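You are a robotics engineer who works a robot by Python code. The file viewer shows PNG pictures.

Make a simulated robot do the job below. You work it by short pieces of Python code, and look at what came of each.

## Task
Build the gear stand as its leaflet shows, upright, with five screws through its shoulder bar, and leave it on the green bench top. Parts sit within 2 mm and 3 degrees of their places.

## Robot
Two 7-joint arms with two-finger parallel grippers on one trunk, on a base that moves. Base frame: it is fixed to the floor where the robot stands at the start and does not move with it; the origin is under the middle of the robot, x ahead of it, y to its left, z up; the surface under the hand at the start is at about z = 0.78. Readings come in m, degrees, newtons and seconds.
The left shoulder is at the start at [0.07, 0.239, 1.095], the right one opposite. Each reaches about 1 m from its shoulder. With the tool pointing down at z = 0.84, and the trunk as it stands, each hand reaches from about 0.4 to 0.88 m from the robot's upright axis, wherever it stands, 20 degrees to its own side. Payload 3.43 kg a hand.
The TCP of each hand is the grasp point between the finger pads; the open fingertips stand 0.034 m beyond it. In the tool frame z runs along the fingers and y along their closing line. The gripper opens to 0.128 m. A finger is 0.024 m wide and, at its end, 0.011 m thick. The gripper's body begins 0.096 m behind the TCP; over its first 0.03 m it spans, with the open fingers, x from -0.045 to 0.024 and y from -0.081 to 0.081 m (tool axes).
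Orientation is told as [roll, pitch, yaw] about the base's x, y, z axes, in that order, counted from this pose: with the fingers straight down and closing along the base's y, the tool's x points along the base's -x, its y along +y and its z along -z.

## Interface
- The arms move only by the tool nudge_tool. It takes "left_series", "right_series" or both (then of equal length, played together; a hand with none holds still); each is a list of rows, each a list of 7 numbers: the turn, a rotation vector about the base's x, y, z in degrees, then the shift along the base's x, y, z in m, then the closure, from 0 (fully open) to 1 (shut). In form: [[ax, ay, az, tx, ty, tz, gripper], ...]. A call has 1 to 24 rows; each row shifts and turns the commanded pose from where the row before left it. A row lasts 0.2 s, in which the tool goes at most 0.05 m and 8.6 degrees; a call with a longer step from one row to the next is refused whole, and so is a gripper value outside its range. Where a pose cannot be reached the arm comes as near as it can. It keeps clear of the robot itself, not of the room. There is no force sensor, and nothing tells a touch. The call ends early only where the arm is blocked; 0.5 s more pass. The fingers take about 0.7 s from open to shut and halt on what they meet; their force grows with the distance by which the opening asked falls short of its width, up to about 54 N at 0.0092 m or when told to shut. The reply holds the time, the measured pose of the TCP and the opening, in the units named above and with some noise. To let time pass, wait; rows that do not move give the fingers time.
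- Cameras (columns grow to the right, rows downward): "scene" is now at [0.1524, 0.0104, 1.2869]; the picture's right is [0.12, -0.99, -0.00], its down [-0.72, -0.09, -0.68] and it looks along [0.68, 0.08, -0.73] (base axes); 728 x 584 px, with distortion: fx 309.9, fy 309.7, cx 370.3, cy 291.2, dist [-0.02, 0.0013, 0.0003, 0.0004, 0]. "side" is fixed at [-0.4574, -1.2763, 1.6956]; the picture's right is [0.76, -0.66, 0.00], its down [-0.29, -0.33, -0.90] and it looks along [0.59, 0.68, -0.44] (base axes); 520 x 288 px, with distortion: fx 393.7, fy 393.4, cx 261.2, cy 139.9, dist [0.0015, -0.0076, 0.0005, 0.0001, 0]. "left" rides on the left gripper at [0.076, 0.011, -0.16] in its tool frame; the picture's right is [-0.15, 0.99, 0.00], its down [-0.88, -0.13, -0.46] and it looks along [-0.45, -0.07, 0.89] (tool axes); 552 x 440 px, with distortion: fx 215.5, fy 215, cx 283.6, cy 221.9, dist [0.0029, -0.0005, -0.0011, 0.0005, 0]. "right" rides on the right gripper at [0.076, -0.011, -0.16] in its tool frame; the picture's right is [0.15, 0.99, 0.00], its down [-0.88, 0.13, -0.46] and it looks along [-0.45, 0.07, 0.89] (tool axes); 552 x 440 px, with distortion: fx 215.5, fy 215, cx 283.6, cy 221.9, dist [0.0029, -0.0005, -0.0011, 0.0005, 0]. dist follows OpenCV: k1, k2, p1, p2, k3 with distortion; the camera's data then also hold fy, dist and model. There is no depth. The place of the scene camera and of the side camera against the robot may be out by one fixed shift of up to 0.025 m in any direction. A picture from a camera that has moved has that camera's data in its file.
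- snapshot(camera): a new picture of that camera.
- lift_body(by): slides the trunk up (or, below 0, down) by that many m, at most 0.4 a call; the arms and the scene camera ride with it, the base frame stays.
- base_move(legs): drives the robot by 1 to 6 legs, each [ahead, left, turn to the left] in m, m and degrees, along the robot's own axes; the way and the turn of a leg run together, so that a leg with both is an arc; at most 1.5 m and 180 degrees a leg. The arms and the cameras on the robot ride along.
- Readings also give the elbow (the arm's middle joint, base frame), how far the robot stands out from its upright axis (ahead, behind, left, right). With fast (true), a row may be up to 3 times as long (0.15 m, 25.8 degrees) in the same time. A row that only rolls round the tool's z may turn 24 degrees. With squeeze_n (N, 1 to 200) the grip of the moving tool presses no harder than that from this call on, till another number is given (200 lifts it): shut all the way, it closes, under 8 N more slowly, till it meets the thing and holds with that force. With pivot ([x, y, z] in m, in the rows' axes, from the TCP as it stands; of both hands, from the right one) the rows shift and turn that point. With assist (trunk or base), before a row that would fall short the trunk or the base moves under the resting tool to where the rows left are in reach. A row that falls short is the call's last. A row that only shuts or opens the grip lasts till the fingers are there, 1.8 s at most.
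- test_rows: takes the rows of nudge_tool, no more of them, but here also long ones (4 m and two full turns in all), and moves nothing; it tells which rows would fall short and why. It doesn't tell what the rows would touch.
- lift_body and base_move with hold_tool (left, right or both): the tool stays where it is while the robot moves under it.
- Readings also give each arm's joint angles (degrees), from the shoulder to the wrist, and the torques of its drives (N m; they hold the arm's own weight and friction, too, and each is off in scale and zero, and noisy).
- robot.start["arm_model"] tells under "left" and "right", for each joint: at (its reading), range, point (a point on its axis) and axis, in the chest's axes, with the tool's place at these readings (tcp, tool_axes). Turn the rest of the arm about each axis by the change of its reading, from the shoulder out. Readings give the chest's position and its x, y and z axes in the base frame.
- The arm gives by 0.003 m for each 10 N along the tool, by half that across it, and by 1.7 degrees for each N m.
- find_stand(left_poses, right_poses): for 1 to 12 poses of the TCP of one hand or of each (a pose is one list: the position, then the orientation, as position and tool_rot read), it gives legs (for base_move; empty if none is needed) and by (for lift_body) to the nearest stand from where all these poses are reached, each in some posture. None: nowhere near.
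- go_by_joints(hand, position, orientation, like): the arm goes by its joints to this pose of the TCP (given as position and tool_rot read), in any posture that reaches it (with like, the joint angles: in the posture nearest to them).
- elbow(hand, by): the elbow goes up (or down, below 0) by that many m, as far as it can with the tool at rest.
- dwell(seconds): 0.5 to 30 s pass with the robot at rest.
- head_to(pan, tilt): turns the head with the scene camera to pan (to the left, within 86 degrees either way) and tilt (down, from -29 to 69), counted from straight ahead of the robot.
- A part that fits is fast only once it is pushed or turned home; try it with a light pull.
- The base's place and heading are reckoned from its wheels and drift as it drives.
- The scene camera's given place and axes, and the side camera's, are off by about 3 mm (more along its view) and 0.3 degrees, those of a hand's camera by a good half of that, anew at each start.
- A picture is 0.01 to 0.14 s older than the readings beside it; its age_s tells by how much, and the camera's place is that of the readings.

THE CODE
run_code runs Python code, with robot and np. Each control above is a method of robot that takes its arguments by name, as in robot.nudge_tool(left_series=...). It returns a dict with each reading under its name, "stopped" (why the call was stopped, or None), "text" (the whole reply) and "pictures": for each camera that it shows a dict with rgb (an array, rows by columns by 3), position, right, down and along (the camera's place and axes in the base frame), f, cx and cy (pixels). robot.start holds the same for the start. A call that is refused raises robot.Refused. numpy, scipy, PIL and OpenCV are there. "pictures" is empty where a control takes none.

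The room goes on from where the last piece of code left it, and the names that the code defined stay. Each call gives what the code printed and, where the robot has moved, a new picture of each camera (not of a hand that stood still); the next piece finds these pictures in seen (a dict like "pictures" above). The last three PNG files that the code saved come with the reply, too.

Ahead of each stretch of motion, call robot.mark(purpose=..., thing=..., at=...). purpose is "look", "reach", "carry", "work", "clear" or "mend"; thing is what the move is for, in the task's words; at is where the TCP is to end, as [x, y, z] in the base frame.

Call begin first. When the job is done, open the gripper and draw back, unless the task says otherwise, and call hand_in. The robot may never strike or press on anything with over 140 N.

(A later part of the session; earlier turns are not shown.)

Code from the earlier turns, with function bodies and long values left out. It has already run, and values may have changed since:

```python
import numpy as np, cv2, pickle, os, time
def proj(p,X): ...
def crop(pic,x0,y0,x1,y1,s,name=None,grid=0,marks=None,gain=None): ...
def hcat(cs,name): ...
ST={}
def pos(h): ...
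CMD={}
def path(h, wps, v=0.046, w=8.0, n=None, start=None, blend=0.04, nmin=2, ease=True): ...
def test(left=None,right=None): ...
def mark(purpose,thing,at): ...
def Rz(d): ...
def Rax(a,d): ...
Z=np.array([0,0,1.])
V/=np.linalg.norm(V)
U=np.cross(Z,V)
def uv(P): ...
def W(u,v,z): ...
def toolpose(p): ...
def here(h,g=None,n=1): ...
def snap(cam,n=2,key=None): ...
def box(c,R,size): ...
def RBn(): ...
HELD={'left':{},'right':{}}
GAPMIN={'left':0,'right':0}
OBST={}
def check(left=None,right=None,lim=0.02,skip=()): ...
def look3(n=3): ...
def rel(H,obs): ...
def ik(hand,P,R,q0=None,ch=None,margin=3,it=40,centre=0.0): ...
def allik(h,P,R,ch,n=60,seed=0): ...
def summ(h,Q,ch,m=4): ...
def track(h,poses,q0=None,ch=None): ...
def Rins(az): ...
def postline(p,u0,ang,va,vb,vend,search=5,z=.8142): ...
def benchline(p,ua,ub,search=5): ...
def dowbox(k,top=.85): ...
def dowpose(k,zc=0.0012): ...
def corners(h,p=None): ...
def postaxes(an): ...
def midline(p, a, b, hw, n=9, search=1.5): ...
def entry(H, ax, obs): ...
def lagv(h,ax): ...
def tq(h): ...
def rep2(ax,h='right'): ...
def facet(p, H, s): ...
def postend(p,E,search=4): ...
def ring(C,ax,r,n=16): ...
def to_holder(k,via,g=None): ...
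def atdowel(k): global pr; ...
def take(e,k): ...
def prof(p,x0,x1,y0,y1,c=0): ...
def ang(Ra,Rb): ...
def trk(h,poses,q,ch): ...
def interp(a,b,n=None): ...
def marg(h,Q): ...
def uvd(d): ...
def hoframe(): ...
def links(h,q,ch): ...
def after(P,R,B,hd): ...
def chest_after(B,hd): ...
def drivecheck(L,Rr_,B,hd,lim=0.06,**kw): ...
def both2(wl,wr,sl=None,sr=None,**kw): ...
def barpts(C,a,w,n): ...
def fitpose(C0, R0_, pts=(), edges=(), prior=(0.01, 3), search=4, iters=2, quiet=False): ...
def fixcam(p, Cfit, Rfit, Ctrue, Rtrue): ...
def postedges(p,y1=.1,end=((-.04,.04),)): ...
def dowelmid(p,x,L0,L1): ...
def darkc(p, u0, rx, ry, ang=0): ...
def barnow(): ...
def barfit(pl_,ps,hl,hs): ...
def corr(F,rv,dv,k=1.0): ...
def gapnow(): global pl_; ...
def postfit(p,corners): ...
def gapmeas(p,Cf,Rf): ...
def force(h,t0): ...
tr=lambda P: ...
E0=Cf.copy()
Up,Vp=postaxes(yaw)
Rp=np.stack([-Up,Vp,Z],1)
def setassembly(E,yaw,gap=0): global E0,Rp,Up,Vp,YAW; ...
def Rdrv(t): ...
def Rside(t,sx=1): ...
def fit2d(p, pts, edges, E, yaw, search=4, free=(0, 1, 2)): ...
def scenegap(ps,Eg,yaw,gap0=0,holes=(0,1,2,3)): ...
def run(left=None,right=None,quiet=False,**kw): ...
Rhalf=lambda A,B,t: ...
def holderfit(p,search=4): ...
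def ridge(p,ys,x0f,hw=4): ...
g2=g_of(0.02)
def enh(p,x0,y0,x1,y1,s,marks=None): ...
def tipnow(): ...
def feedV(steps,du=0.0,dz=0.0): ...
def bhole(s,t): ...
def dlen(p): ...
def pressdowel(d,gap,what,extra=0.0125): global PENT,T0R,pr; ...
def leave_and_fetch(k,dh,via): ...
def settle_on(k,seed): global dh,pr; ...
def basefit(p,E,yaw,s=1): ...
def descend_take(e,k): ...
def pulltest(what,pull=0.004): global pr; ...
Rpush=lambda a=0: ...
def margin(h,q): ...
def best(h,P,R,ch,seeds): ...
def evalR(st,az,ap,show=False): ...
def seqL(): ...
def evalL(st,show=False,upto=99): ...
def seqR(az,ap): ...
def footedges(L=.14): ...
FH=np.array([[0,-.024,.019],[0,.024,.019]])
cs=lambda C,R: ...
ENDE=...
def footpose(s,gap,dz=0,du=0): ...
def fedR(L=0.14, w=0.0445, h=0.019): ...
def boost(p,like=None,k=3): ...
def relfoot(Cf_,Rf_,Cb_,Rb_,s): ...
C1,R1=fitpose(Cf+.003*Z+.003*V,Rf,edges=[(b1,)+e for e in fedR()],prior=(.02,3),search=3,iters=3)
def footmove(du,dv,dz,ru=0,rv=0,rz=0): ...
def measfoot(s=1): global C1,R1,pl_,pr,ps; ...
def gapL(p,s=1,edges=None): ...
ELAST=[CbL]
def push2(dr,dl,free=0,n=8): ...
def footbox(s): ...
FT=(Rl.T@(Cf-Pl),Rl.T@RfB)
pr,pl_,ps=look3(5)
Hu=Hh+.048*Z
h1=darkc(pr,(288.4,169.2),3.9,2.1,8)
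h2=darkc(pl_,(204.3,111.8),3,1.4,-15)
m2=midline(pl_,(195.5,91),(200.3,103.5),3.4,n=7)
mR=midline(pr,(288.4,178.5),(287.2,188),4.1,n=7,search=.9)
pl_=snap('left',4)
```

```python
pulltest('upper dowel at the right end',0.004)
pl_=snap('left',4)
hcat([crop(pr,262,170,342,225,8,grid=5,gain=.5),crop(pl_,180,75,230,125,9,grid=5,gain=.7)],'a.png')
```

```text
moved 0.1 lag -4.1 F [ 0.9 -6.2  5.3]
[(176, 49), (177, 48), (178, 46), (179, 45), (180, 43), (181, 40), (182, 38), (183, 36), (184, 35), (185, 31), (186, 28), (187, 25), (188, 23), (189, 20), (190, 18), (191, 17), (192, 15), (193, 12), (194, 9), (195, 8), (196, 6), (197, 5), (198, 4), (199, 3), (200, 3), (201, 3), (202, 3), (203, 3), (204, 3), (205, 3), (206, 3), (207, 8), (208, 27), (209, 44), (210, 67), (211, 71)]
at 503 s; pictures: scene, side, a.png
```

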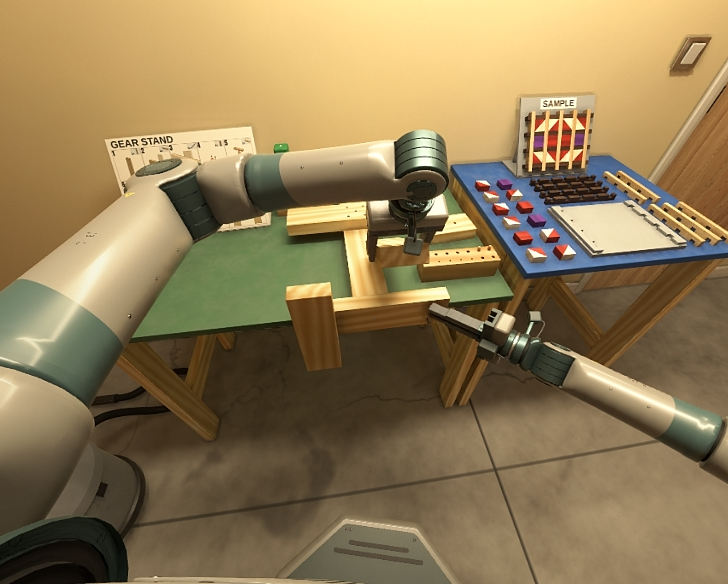

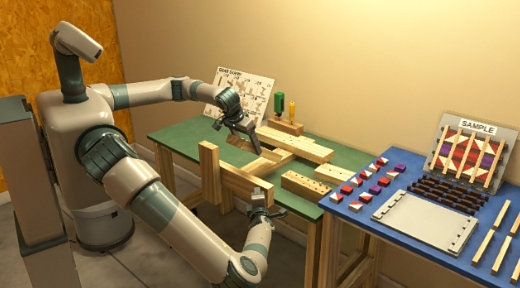

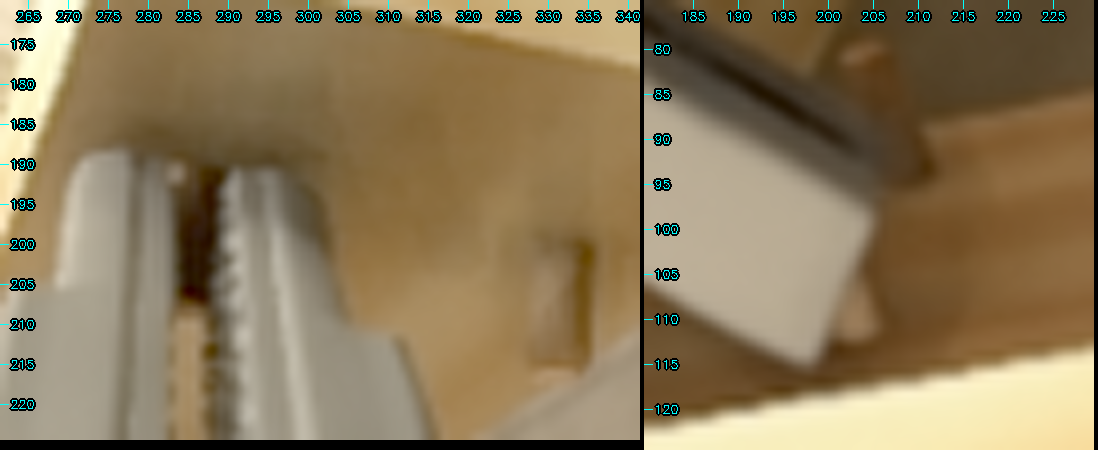

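```python
BTR=[([.03,-.038,.0445],[.17,-.038,.0445]),([-.07,-.038,.0445],[.03,-.038,.0445]),([.18,-.033,.0445],[.18,-.005,.0445]),([.06,0,.0445],[.17,0,.0445])]
C,y,e=fit2d(pl_,[],BTR,E0,YAW,search=5);print(uv(C),y,e);setassembly(C,y);OBST['footL']=footbox(1)
for t in(1,-1): OBST['bd%d'%(3 if t<0 else 4)]=box(bhole(-1,t)-.008*V,RBn(),[.008,.017,.008])
HELD['right'].clear();GAPMIN['right']=0
Rq=Rz(YAW)@Rpush(12);CRt=E0-.135*Up-.038*Vp;Pw=CRt-.125*Vp+.002*Z-Rq@[0,0,.034]
P0,R0c=CMD['right'];sR=(P0+.002*V,R0c,g2)
wr=[(P0-.03*V,R0c,g2),(Pw+.02*V+.01*Z-.005*U,Rhalf(R0c,Rq,.7),1),(Pw,Rq,1)]
Ph,Rh=footpose(-1,.026,.002)
def ladder(phi,zend,vend,u):
    R=Rax(Up,-(90-phi))@Rh
    if (R@FT[1])[:,1]@V<0: R=Rax(Up,(90-phi))@Rh
    far=R@(FT[0]+FT[1]@[0,.14,.019]);return (W(u,vend,zend)-far,R)
uH=uv(CRt)[0]
wl1=[ladder(42,.885,.06,-.235),ladder(52,.885,-.07,-.275)]
wl2=[ladder(60,.84,-.082,-.288),ladder(74,.75,-.078,uH),(Ph,Rh)]
pL,pR=both2(wl1,wr,None,sR,blend=.025);pL=here('left')+pL;pR=[sR]+pR
check(pL,pR,frm=1,lim=.03);test(pL,pR);track('left',pL);track('right',pR)
pL2=path('left',wl2,start=pL[-1],v=.035,w=6);check(pL2,[pR[-1]],lim=.03,frm=1);track('left',pL+pL2);test(pL+pL2,pR)
Pe,Re=footpose(-1,0,.002);check([(Pe,Re,1)]*2,[pR[-1]],lim=.02,frm=1)
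```

```text
[-0.1616 -0.0014  0.7955] 0.6399114270115919 0.13621434502660745
rows 8 near: r.tip+1/bd4 2@1, r.tip+1/basebar 9@1, r.tip-1/basebar 9@1, r.tip-1/bd4 9@1, l.foot/basebar 18@4, r.tip+1/bd3 26@1
every row is in reach
left max err 0.0001 at 0 end [  85.    1.  -73.  108.   83. -112.  119.] min [  84.    1.  -82.  103.   60. -112.   96.] max [  85.   16.  -73.  108.   83. -101.  119.] step 5.0
right max err 0.0002 at 5 end [-18.  21. -21. 119.  -9.  -4. -70.] min [-18.  21. -67.  99.  -9.  -4. -70.] max [ 35.  49. -21. 119.   2.  15. -47.] step 14.0
rows 9 near: l.foot/bd4 9@8, l.foot/bd3 9@8, l.foot/basebar 26@8, l.foot/r.tip-1 27@4, l.fin+1/basebar 29@8, l.tip+1/basebar 30@8, l.fin-1/basebar 30@8, l.tip-1/basebar 30@8, l.foot/r.tip+1 30@4
left max err 0.0001 at 14 end [  71.   -3.  -72.   51.   91. -104.   69.] min [  71.   -3.  -82.   51.   60. -112.   69.] max [  85.   16.  -72.  108.   91. -101.  119.] step 11.0
every row is in reach
rows 2 near: l.foot/bd3 -17@1, l.foot/bd4 -17@1, l.foot/basebar -0@1, l.tip+1/basebar 7@1, l.tip-1/basebar 7@1
at 503 s; pictures: scene, side
```

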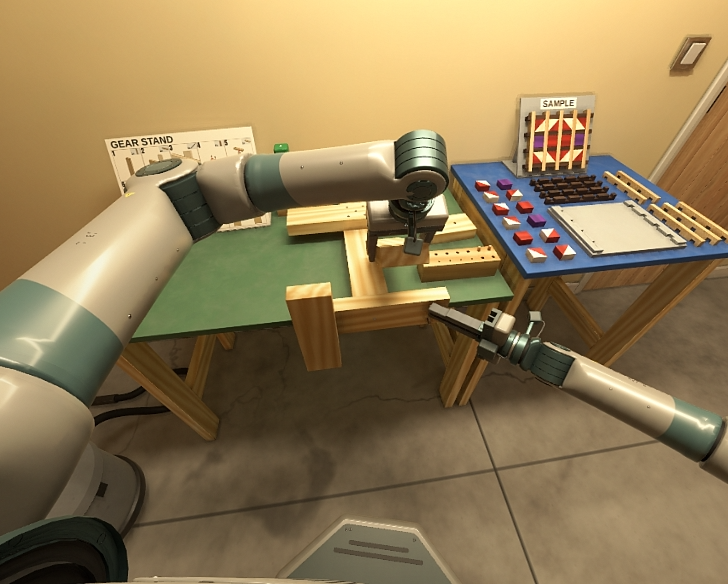

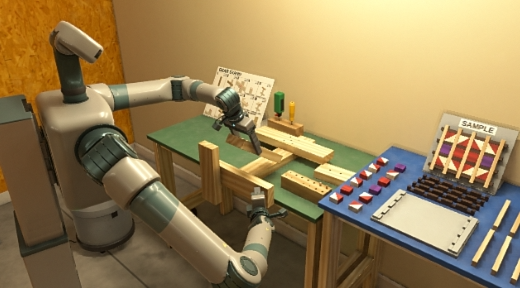

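```python
mark('carry','second foot to its dowels',Ph)
r=run(left=pL,right=pR,quiet=True);print(r['stopped'],ST['left_joint angles'],ST['right_joint angles'])
prA=snap('right',6);psA=snap('scene',6);pl_=snap('left',3)
cb=np.array([E0+Rp@[x*.18,y,z*.0445] for x in(-1,1) for y in(0,-.038) for z in(-1,1)]+[bhole(-1,t)-d*Vp for t in(1,-1) for d in(0,.0167)])
crop(prA,190,80,400,220,5,'b.png',grid=10,marks=proj(prA,cb),gain=.8);
```

```text
None [97.6, 2.8, -85.6, 108.5, 91.8, -96.4, 120.4] [-18.7, 21.6, -21.4, 120.2, -7.0, -4.5, -71.2]
at 506 s; pictures: scene, right, left, side, b.png
```

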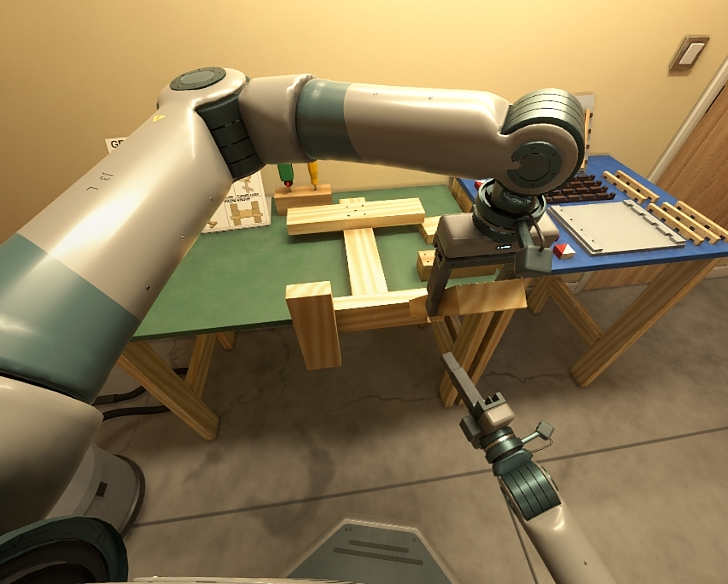

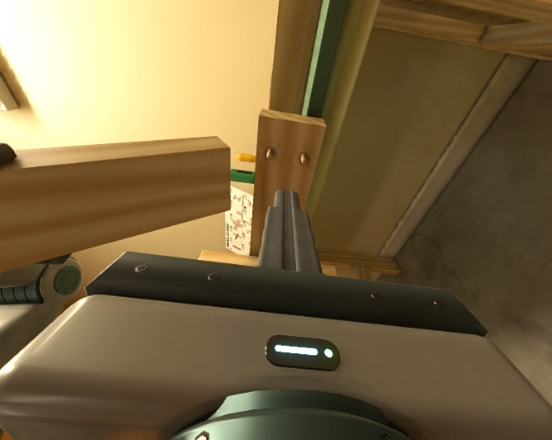

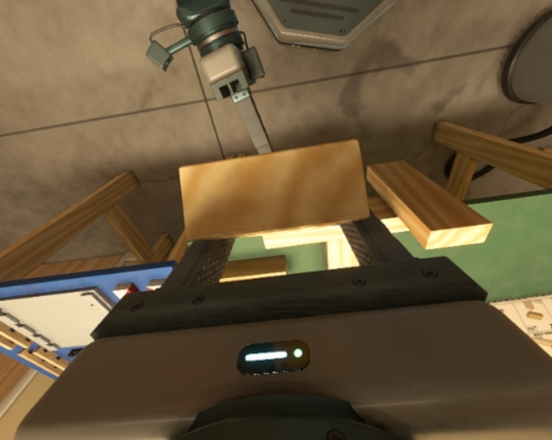

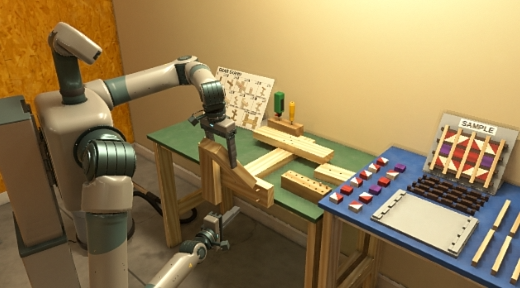

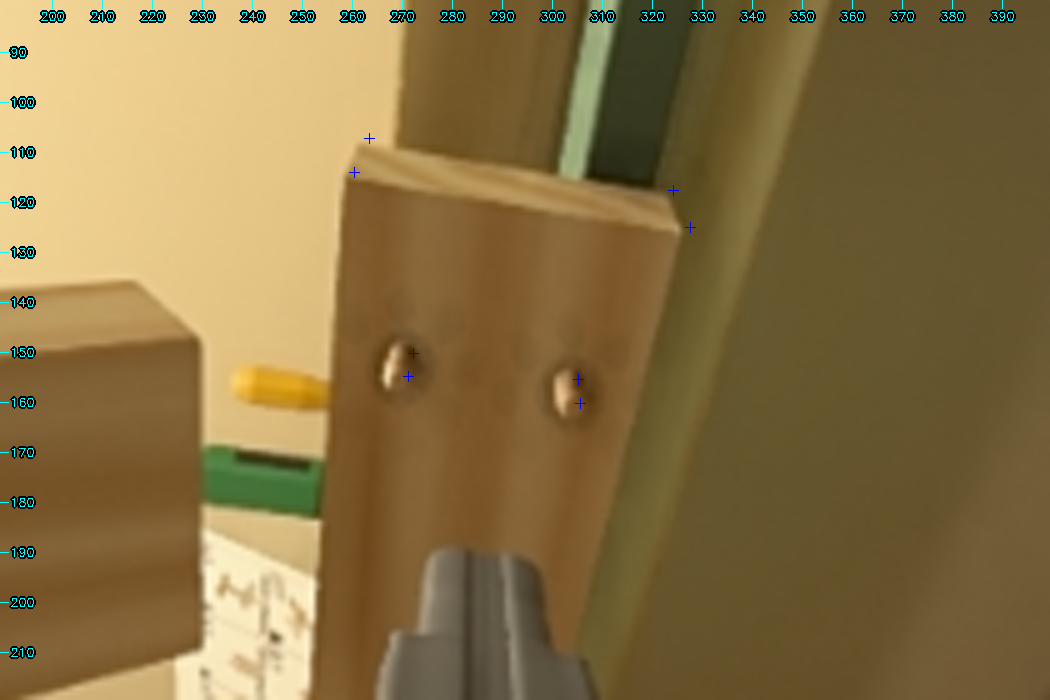

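```python
bA=boost(prA)
FACER=[([.175,-.038,.0445],[-.05,-.038,.0445],24),([.175,-.038,-.0445],[.06,-.038,-.0445],20),([.18,-.038,-.04],[.18,-.038,.04]),([.18,0,-.04],[.18,0,.04])]
CbR,RbR=fitpose(E0+.003*Z,Rp,edges=[(bA,)+e for e in FACER],prior=(.01,.5),search=3,iters=3);print('base',uv(CbR),'end',uv(CbR+RbR@[.135,-.038,0]))
Ph,Rh=footpose(-1,.0265,.0012,.001)
wl2=[ladder(60,.84,-.084,-.288),ladder(74,.75,-.080,uH),(Ph,Rh)]
pL2=path('left',wl2,v=.035,w=6)+[(Ph,Rh,1)];check(pL2,lim=.03,frm=1)
r=run(left=pL2,quiet=True);print(r['stopped'],ST['left_joint angles']);rep2(V,'left')
pr,pl_,ps=look3(5)
Pl,Rl=toolpose(pl_);Cf,Rf=Pl+Rl@FT[0],Rl@FT[1];print(uv(Cf))
crop(pl_,130,130,490,300,3,'a.png',grid=20,marks=proj(pl_,np.vstack([cs(Cf,Rf),cb])),gain=.9)
crop(pr,100,60,480,260,3,'b.png',grid=20,marks=proj(pr,np.vstack([cs(Cf,Rf),cb])),gain=.8)
crop(ps,370,230,510,400,5,'c.png',grid=20,marks=proj(ps,np.vstack([cs(Cf,Rf),cb])),gain=.8);
```

```text
fit shift(body) mm [-1.2 -2.1 -0.4] turn(body) deg [-0.01  0.08  0.11] pts [] edges [(24, 0.04), (20, 0.0), (14, 0.02), (14, -0.0)]
base [-0.1604 -0.0036  0.7981] end [-0.2959 -0.0398  0.7979]
rows 10 near: l.foot/bd4 10@8, l.foot/bd3 10@8, l.foot/r.tip-1 25@4, l.foot/basebar 27@8, l.foot/r.tip+1 28@4, l.fin+1/basebar 30@8, l.tip+1/basebar 30@8, l.fin-1/basebar 30@8, l.tip-1/basebar 30@8
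None [76.1, -1.0, -85.4, 52.9, 103.8, -96.5, 68.9]
t 508.2 tcp [-0.2965 -0.0741  0.8599] lag uvz [0.6 0.3 1.3] gap 0.0889 rot [ 0.1 -0.1 -0.2] other [-0.3058 -0.1962  0.7985] tq [33.73 -2.63 11.8   3.22  1.5  -0.28  0.14]
[-0.2978 -0.0847  0.7944]
at 508 s; pictures: scene, left, side, a.png, b.png, c.png
```

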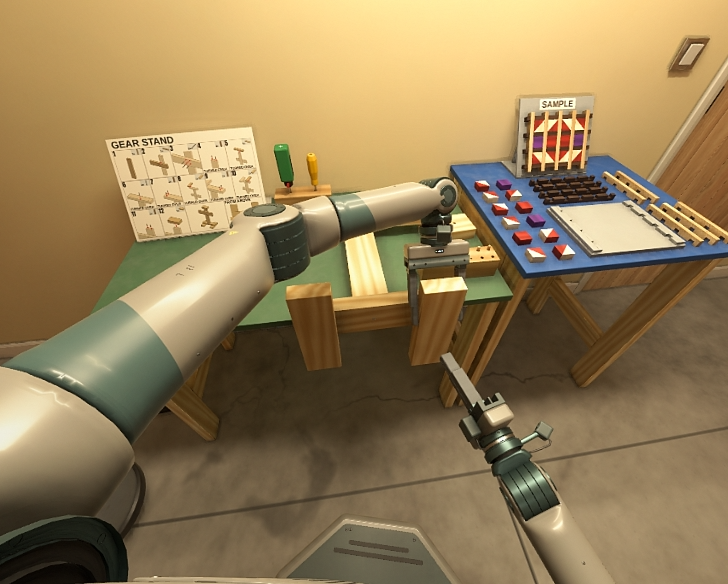

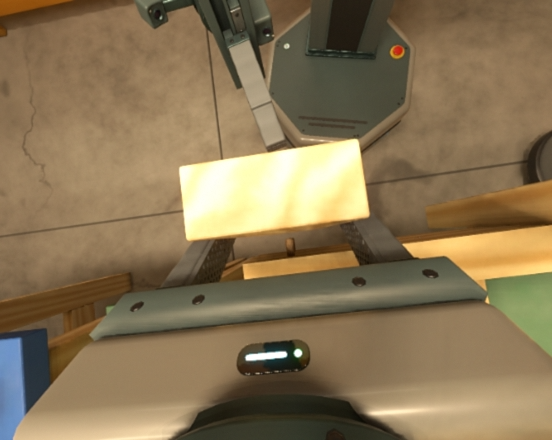

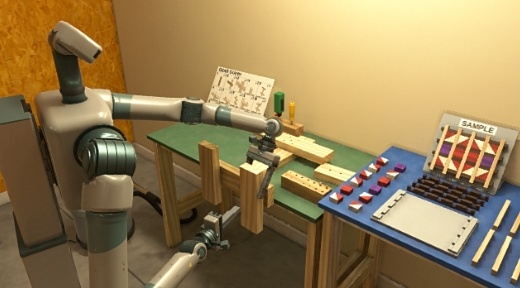

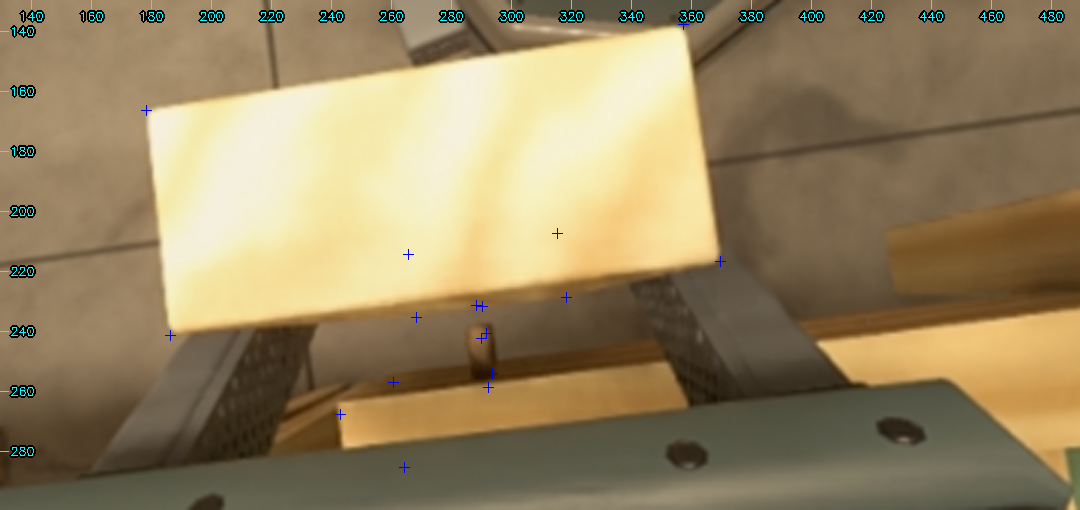

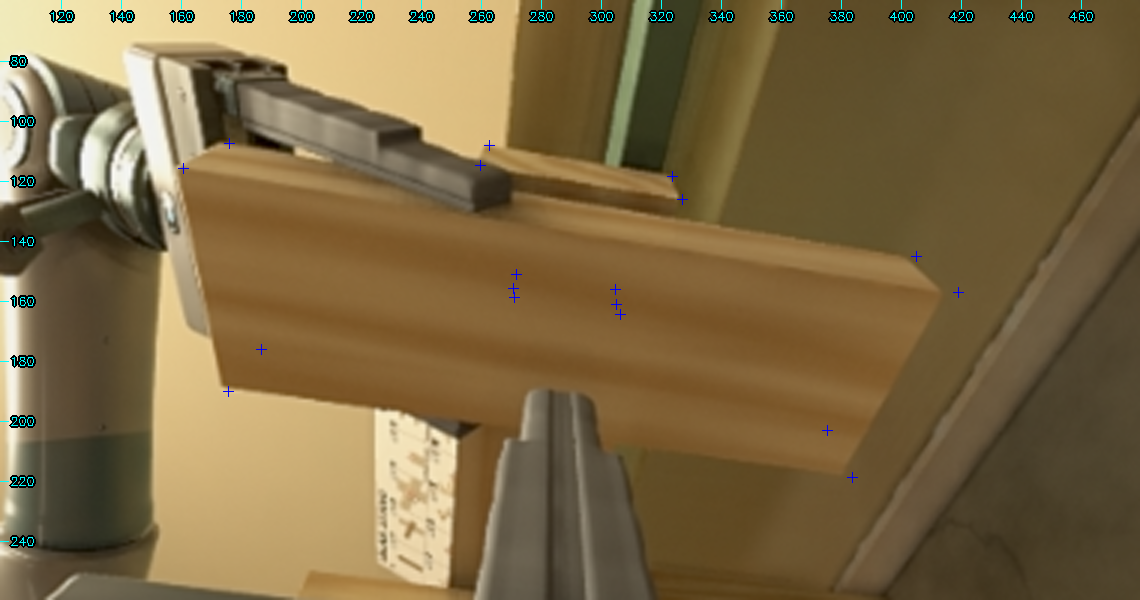

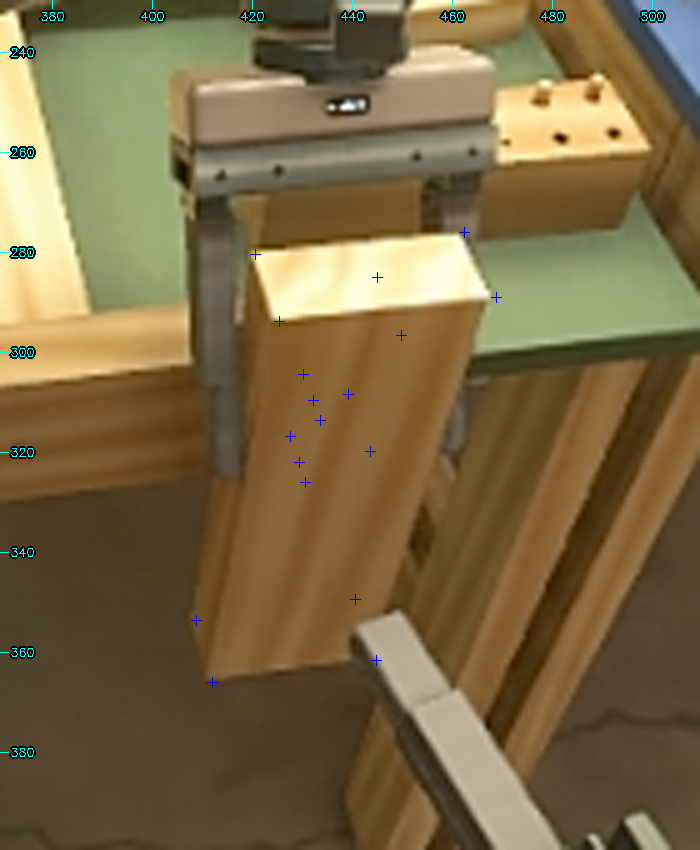

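```python
BTL2=[([.10,-.038,.0445],[.175,-.038,.0445]),([-.03,-.038,.0445],[.04,-.038,.0445]),([.18,-.036,.0445],[.18,-.026,.0445])]
def measfoot2():
    global pr,pl_,ps,C1,R1
    pr,pl_,ps=look3(5);Pl,Rl=toolpose(pl_);Cf,Rf=Pl+Rl@FT[0],Rl@FT[1]
    b1=boost(pr,prA)
    C1,R1=fitpose(Cf+.004*Z+.002*V,Rf,edges=[(b1,)+e for e in fedR()],prior=(.02,2),search=4,iters=3);print('right',end=' ');o1=relfoot(C1,R1,CbR,RbR,-1)
    CfL,RfL=fitpose(Cf,Rf,edges=[(pl_,)+e for e in ENDE],prior=(.01,.2),search=4,iters=3,quiet=True)
    CbL,yL,e=fit2d(pl_,[],BTL2,ELAST[0],YAW,search=5);ELAST[0]=CbL;print('left ',uv(CbL),round(yL,2),round(e,2),end=' ');o3=relfoot(CfL,RfL,CbL,Rz(yL)@RBn(),-1)
    crop(pl_,235,210,335,270,11,'a.png',grid=5,marks=proj(pl_,np.vstack([[CfL+RfL@FH[0],CfL+RfL@FH[0]+.012*Vp],cs(CfL,RfL)[[3,7]]])),gain=.7)
ELAST[0]=E0-.003*V;measfoot2()
```

```text
fit shift(body) mm [-1.9  0.2  0. ] turn(body) deg [ 0.32 -0.29  0.26] pts [] edges [(9, 0.04), (13, -0.12), (9, -0.14), (10, -0.1), (14, -0.05), (14, 0.08), (14, 0.1), (6, -0.12), (6, 0.05)]
right holes - dowel roots (u,v,z) mm upper [  0.5 -24.1   0.3] lower [  0.7 -23.8   0.3] turn about(-u,v,z) [0.34 0.25 0.04]
left  [-0.1622 -0.0047  0.7955] 0.55 0.11 holes - dowel roots (u,v,z) mm upper [  0.1 -24.4  -1.2] lower [  0.1 -24.3  -1.2] turn about(-u,v,z) [ 0.12  0.01 -0.1 ]
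at 508 s; pictures: a.png
```

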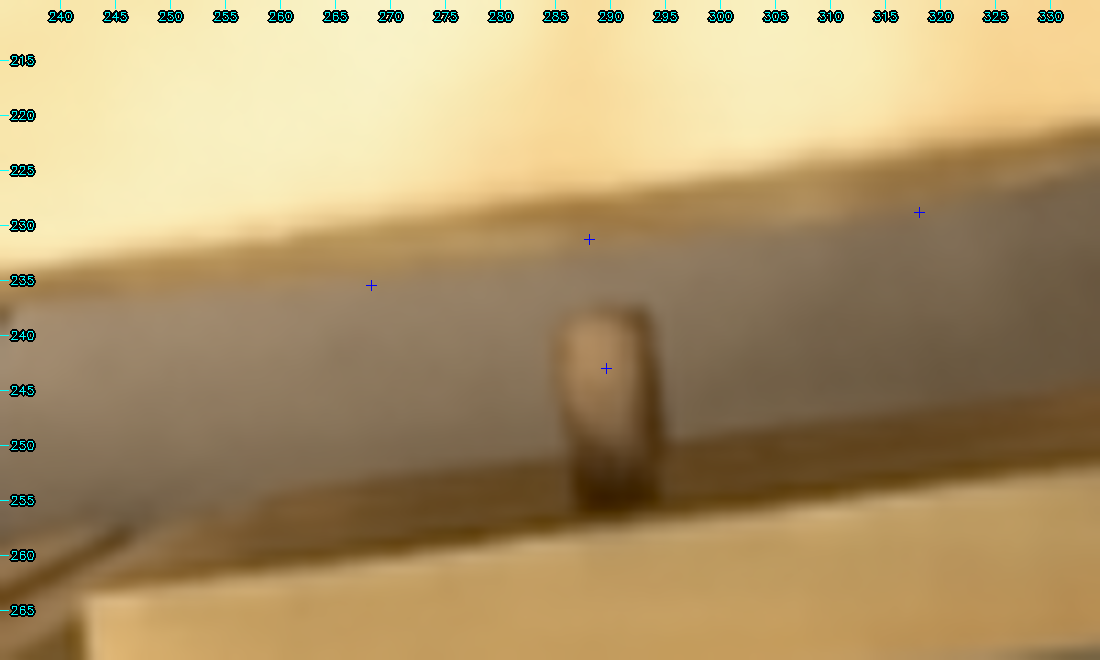

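```python
T0L=tq('left');LL0=CMD['left'][0]-pos('left');Pl0=pos('left')
P1,R1c=footmove(-0.3,11.5,0.0,ru=-.2,rv=-.1)
CRr=CbR+RbR@np.array([.135,-.038,0])
Rq=Rz(YAW)@Rpush(5);Pq=CRr-(.0127+.038+.007)*Vp-.004*Z-Rq@[0,0,.034]
pL=path('left',[(P1,R1c)],v=.0025);pR=path('right',[(Pq,Rq)],n=len(pL));print(len(pL));test(pL,pR)
mark('work','start the second foot on its dowels',P1)
r=run(left=pL,right=pR,quiet=True);print(r['stopped'],'went',uvd(pos('left')-Pl0).round(4),'lag',(uvd(CMD['left'][0]-pos('left')-LL0)*1e3).round(1),force('left',T0L),ST['right_joint angles'])
pl_=snap('left',4);gapL(pl_,-1,BTL2)
crop(pl_,170,130,380,275,5,'a.png',grid=10,gain=.7);
```

```text
7
every row is in reach
None went [0.0004 0.0097 0.0011] lag [-0.4  2.  -1.1] (array([1.4, 2.3, 2.3]), array([-0.32,  0.03,  0.21])) [-12.8, 10.7, -19.8, 113.7, -11.4, -7.9, -73.3]
base [-0.1628 -0.0056  0.7955] 0.51 0.18 foot in tool [-0.1 -0.2  0.1] holes - dowel roots (u,v,z) mm upper [ -0.8 -14.1  -1.8] lower [ -1.1 -14.4  -1.8] turn about(-u,v,z) [-0.3  -0.41 -0.22]
at 510 s; pictures: scene, right, left, side, a.png
```

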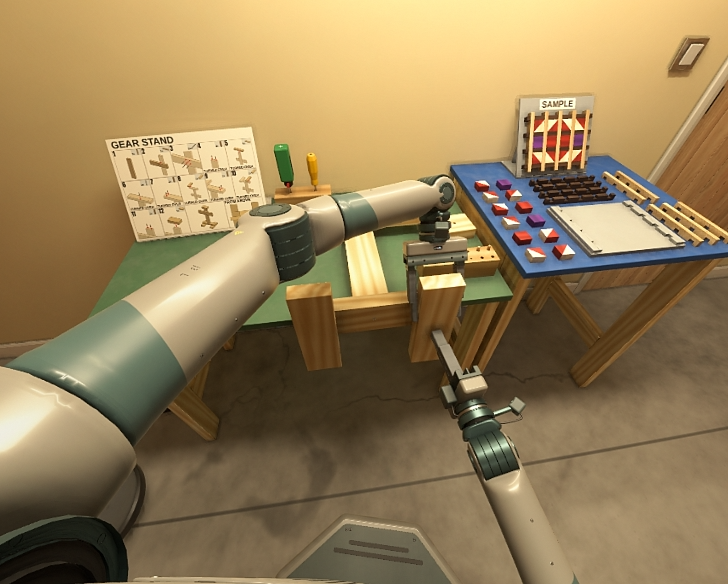

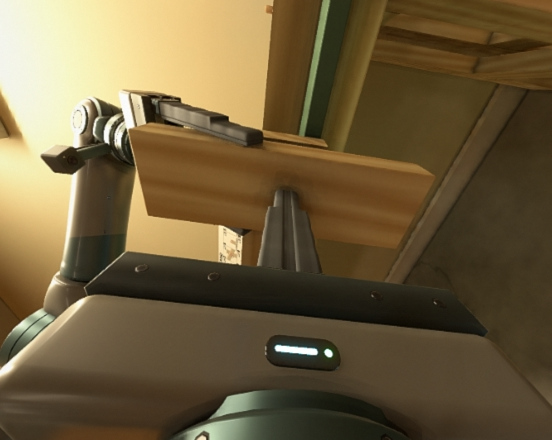

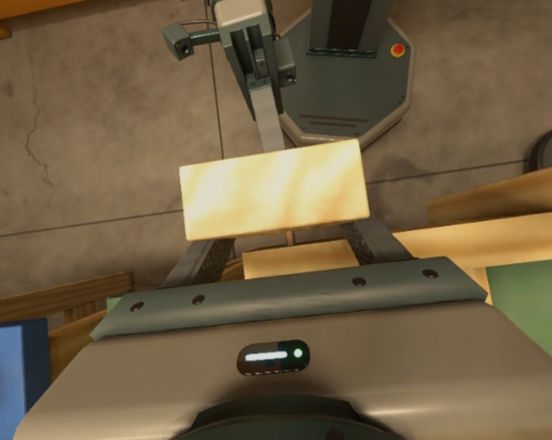

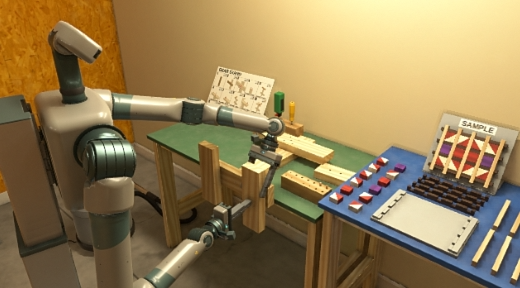

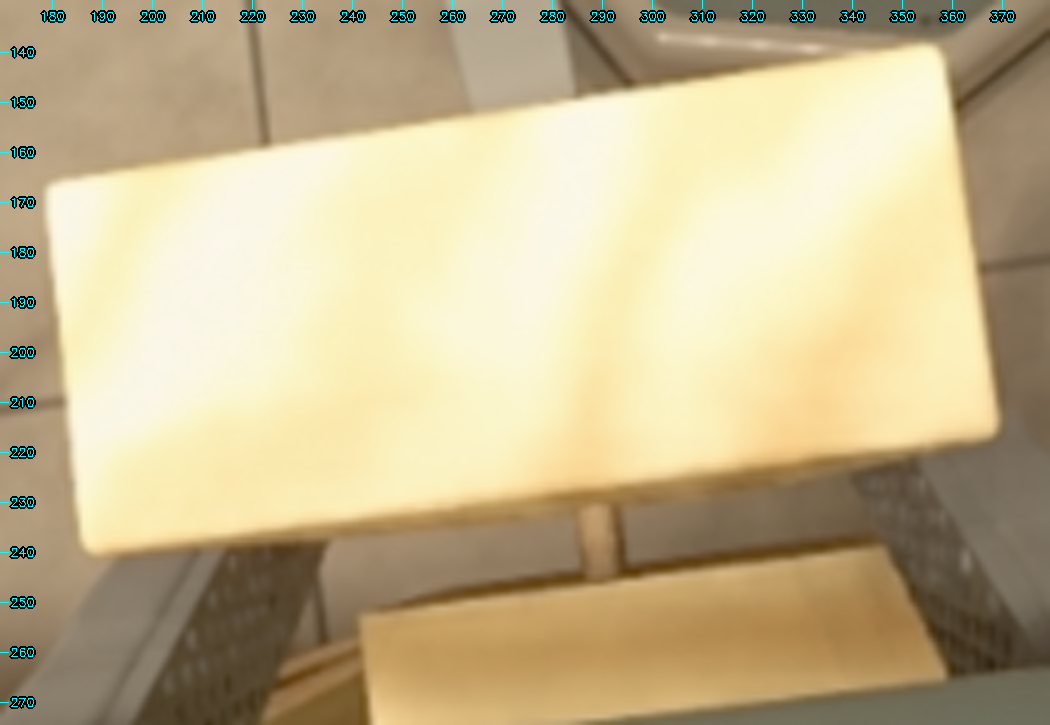

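```python
T0R=tq('right');LR0=CMD['right'][0]-pos('right');Pr0=pos('right');Pl1=pos('left')
mark('work','press the second foot home',CMD['right'][0]+.021*Vp)
push2(26,6,6,9)
pl_=snap('left',4);gapL(pl_,-1,BTL2)
crop(pl_,170,130,380,275,5,'a.png',grid=10,gain=.7);
```

```text
None | R went [-1.  12.6  0.1] lag [ 1.3 13.4 -0.1] [ 0.7 40.8 -4.1]
L went [-1.3  7.  -1.4] lag [1.  1.  0.3] (array([ 3.7, -3.6,  7.7]), array([-0.12, -0.09, -0.1 ]))
base [-0.163  -0.0037  0.7955] 0.74 0.11 foot in tool [-0.1 -0.2  0.1] holes - dowel roots (u,v,z) mm upper [-0.6 -8.5 -1.1] lower [-0.8 -8.3 -1.1] turn about(-u,v,z) [ 0.16 -0.26  0.16]
at 512 s; pictures: scene, right, left, side, a.png
```

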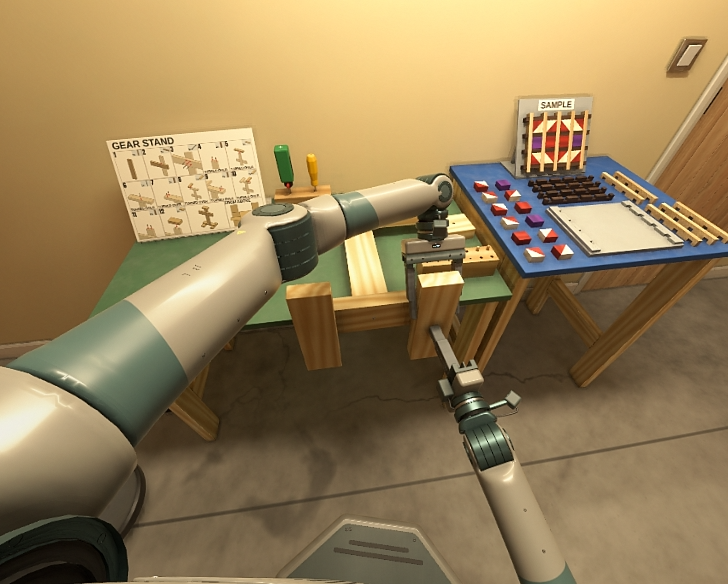

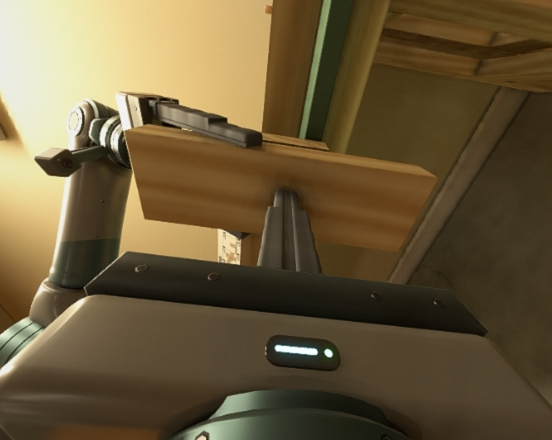

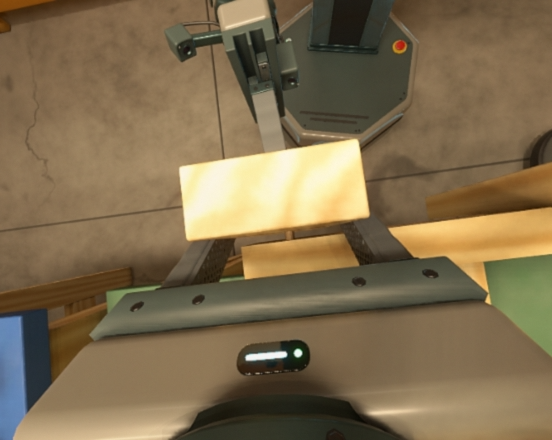

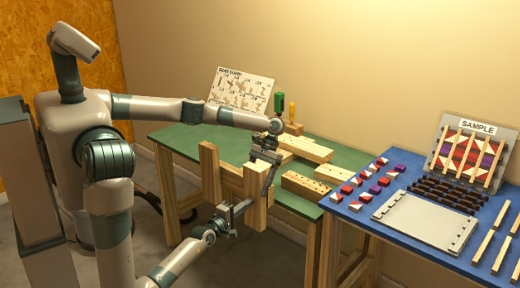

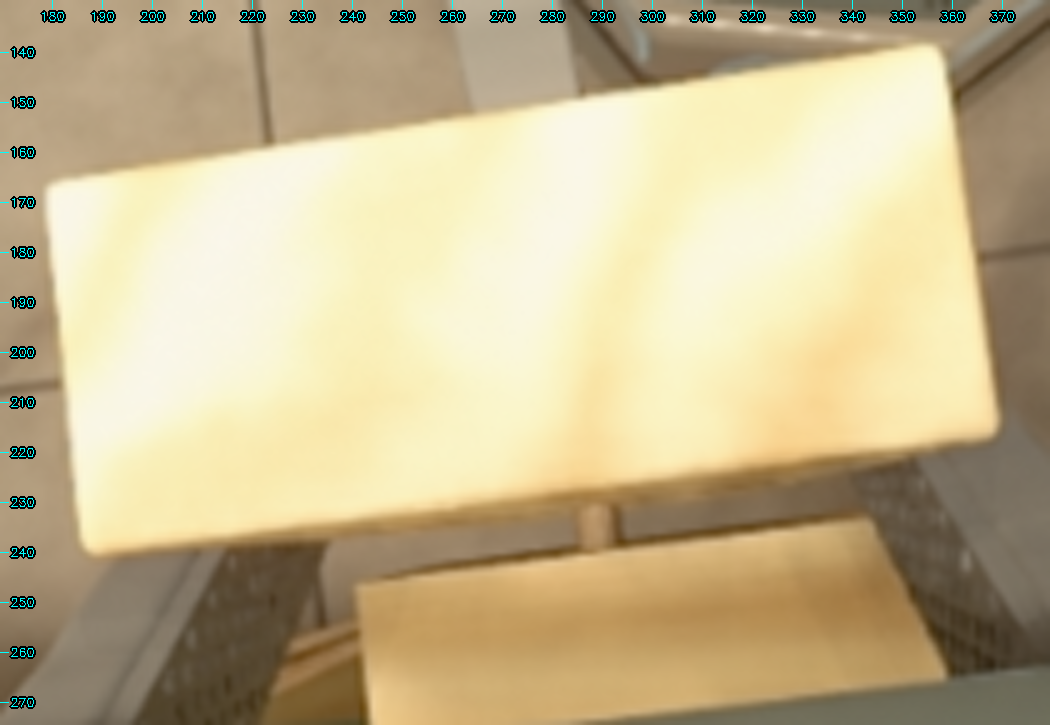

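```python
push2(17,15,0,8)
pl_=snap('left',4);gapL(pl_,-1,BTL2[1:])
crop(pl_,170,130,380,275,5,'a.png',grid=10,gain=.7);
```

```text
None | R went [ 0.7 20.6  0.9] lag [-0.2 22.4 -0.9] [ 2.7 60.7 -3.1]
L went [-2.  15.4 -2.3] lag [1.8 7.6 1.2] (array([-3.2,  8.9,  5.2]), array([-0.52, -0.05,  1.12]))
camera moved [ 0.3959 -0.2711  1.0355] [ 0.3974 -0.2697  1.0358]
base [-0.1619 -0.0029  0.7955] 0.35 0.09 foot in tool [ 0.  -0.1  0.5] holes - dowel roots (u,v,z) mm upper [-0.7  0.1 -1. ] lower [-0.9 -0.1 -1. ] turn about(-u,v,z) [-0.29 -0.25  0.09]
at 515 s; pictures: scene, right, left, side, a.png
```

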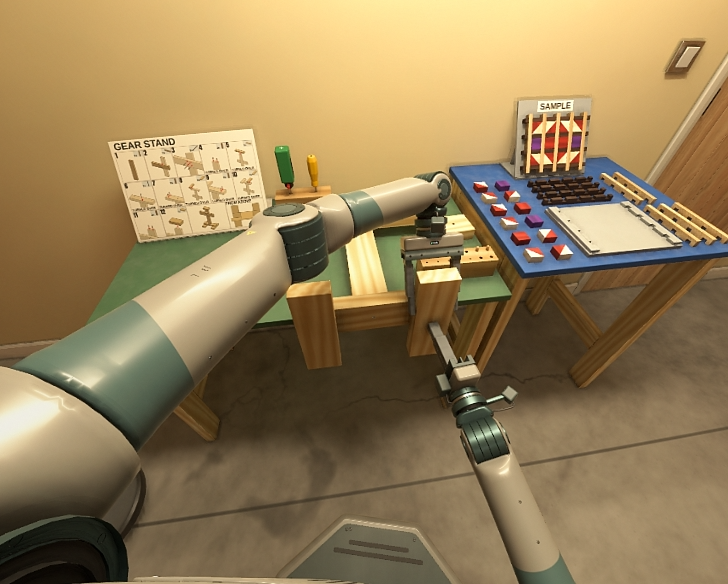

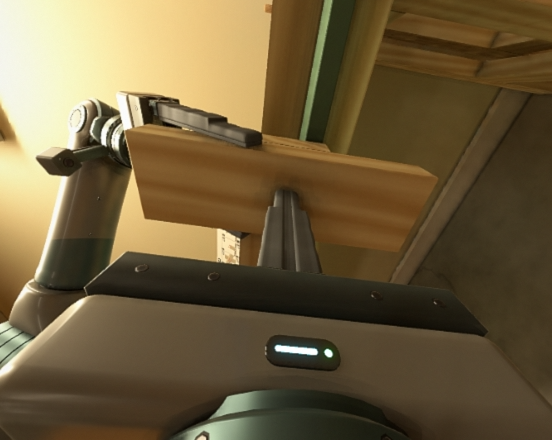

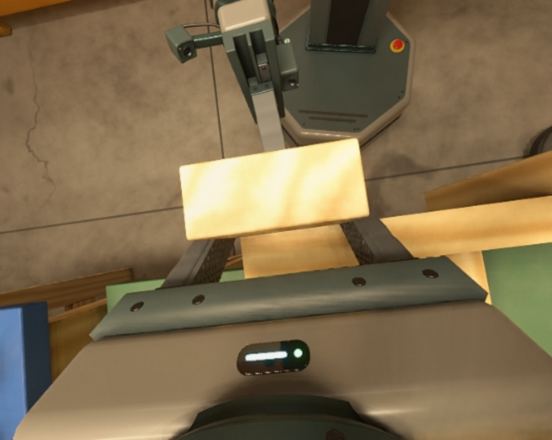

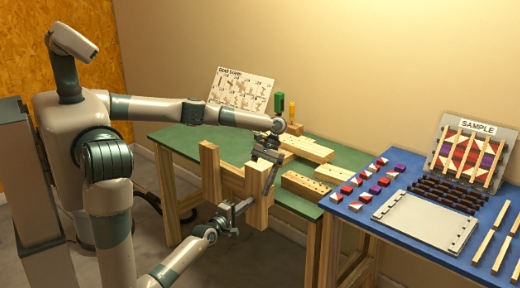

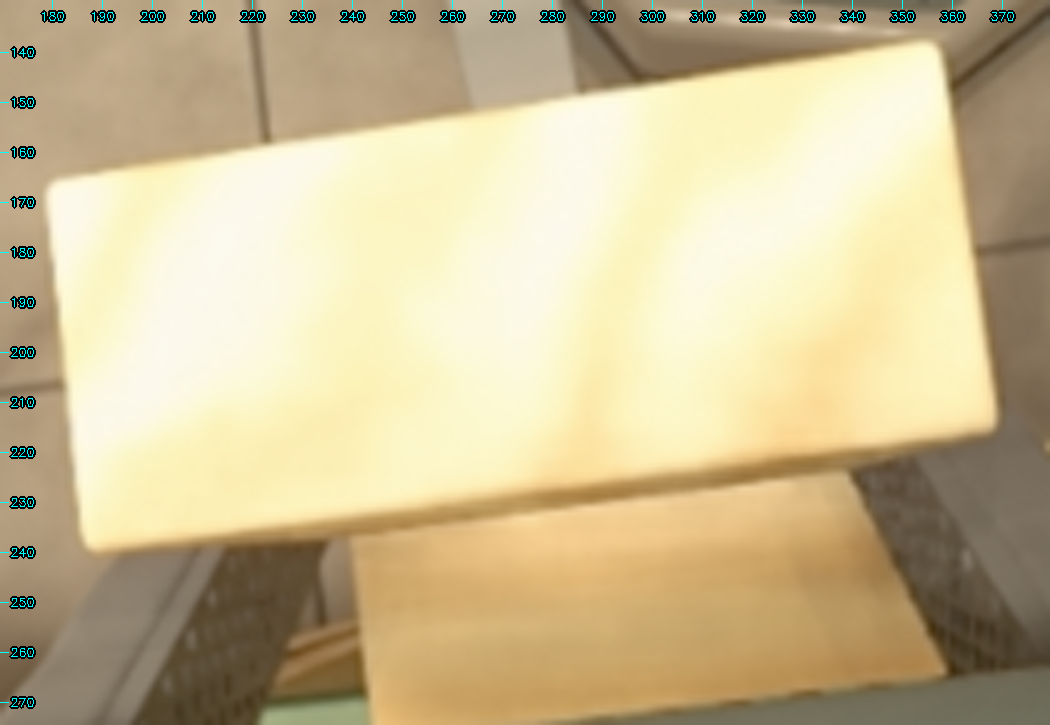

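```python
PR,RR=CMD['right'];PL,RL=CMD['left']
mark('work','second foot (light pull)',pos('left'))
pR=[(PR-x*1e-3*Vp,RR,1) for x in(6,14,23,32,40,44)];pL=[(PL-x*1e-3*Vp,RL,1) for x in(2,5,8,10,12,13)]
r=run(left=pL,right=pR,quiet=True)
print('L went',(uvd(pos('left')-Pl1)*1e3).round(1),'lag',(uvd(CMD['left'][0]-pos('left')-LL0)*1e3).round(1),force('left',T0L))
pl_=snap('left',4);gapL(pl_,-1,BTL2[1:])
crop(pl_,170,130,380,275,5,'a.png',grid=10,gain=.7);
```

```text
L went [ 0.9 12.  -1.8] lag [-1.3 -2.   0.7] (array([-1.2, -7.2, -1. ]), array([ 0.47, -0.13,  0.04]))
base [-0.1603 -0.0049  0.7955] -0.13 0.11 foot in tool [-0.1 -0.1  1.7] holes - dowel roots (u,v,z) mm upper [-1.1  0.2 -3. ] lower [-1.3  0.3 -3. ] turn about(-u,v,z) [ 0.1  -0.18  0.14]
at 518 s; pictures: scene, right, left, side, a.png
```

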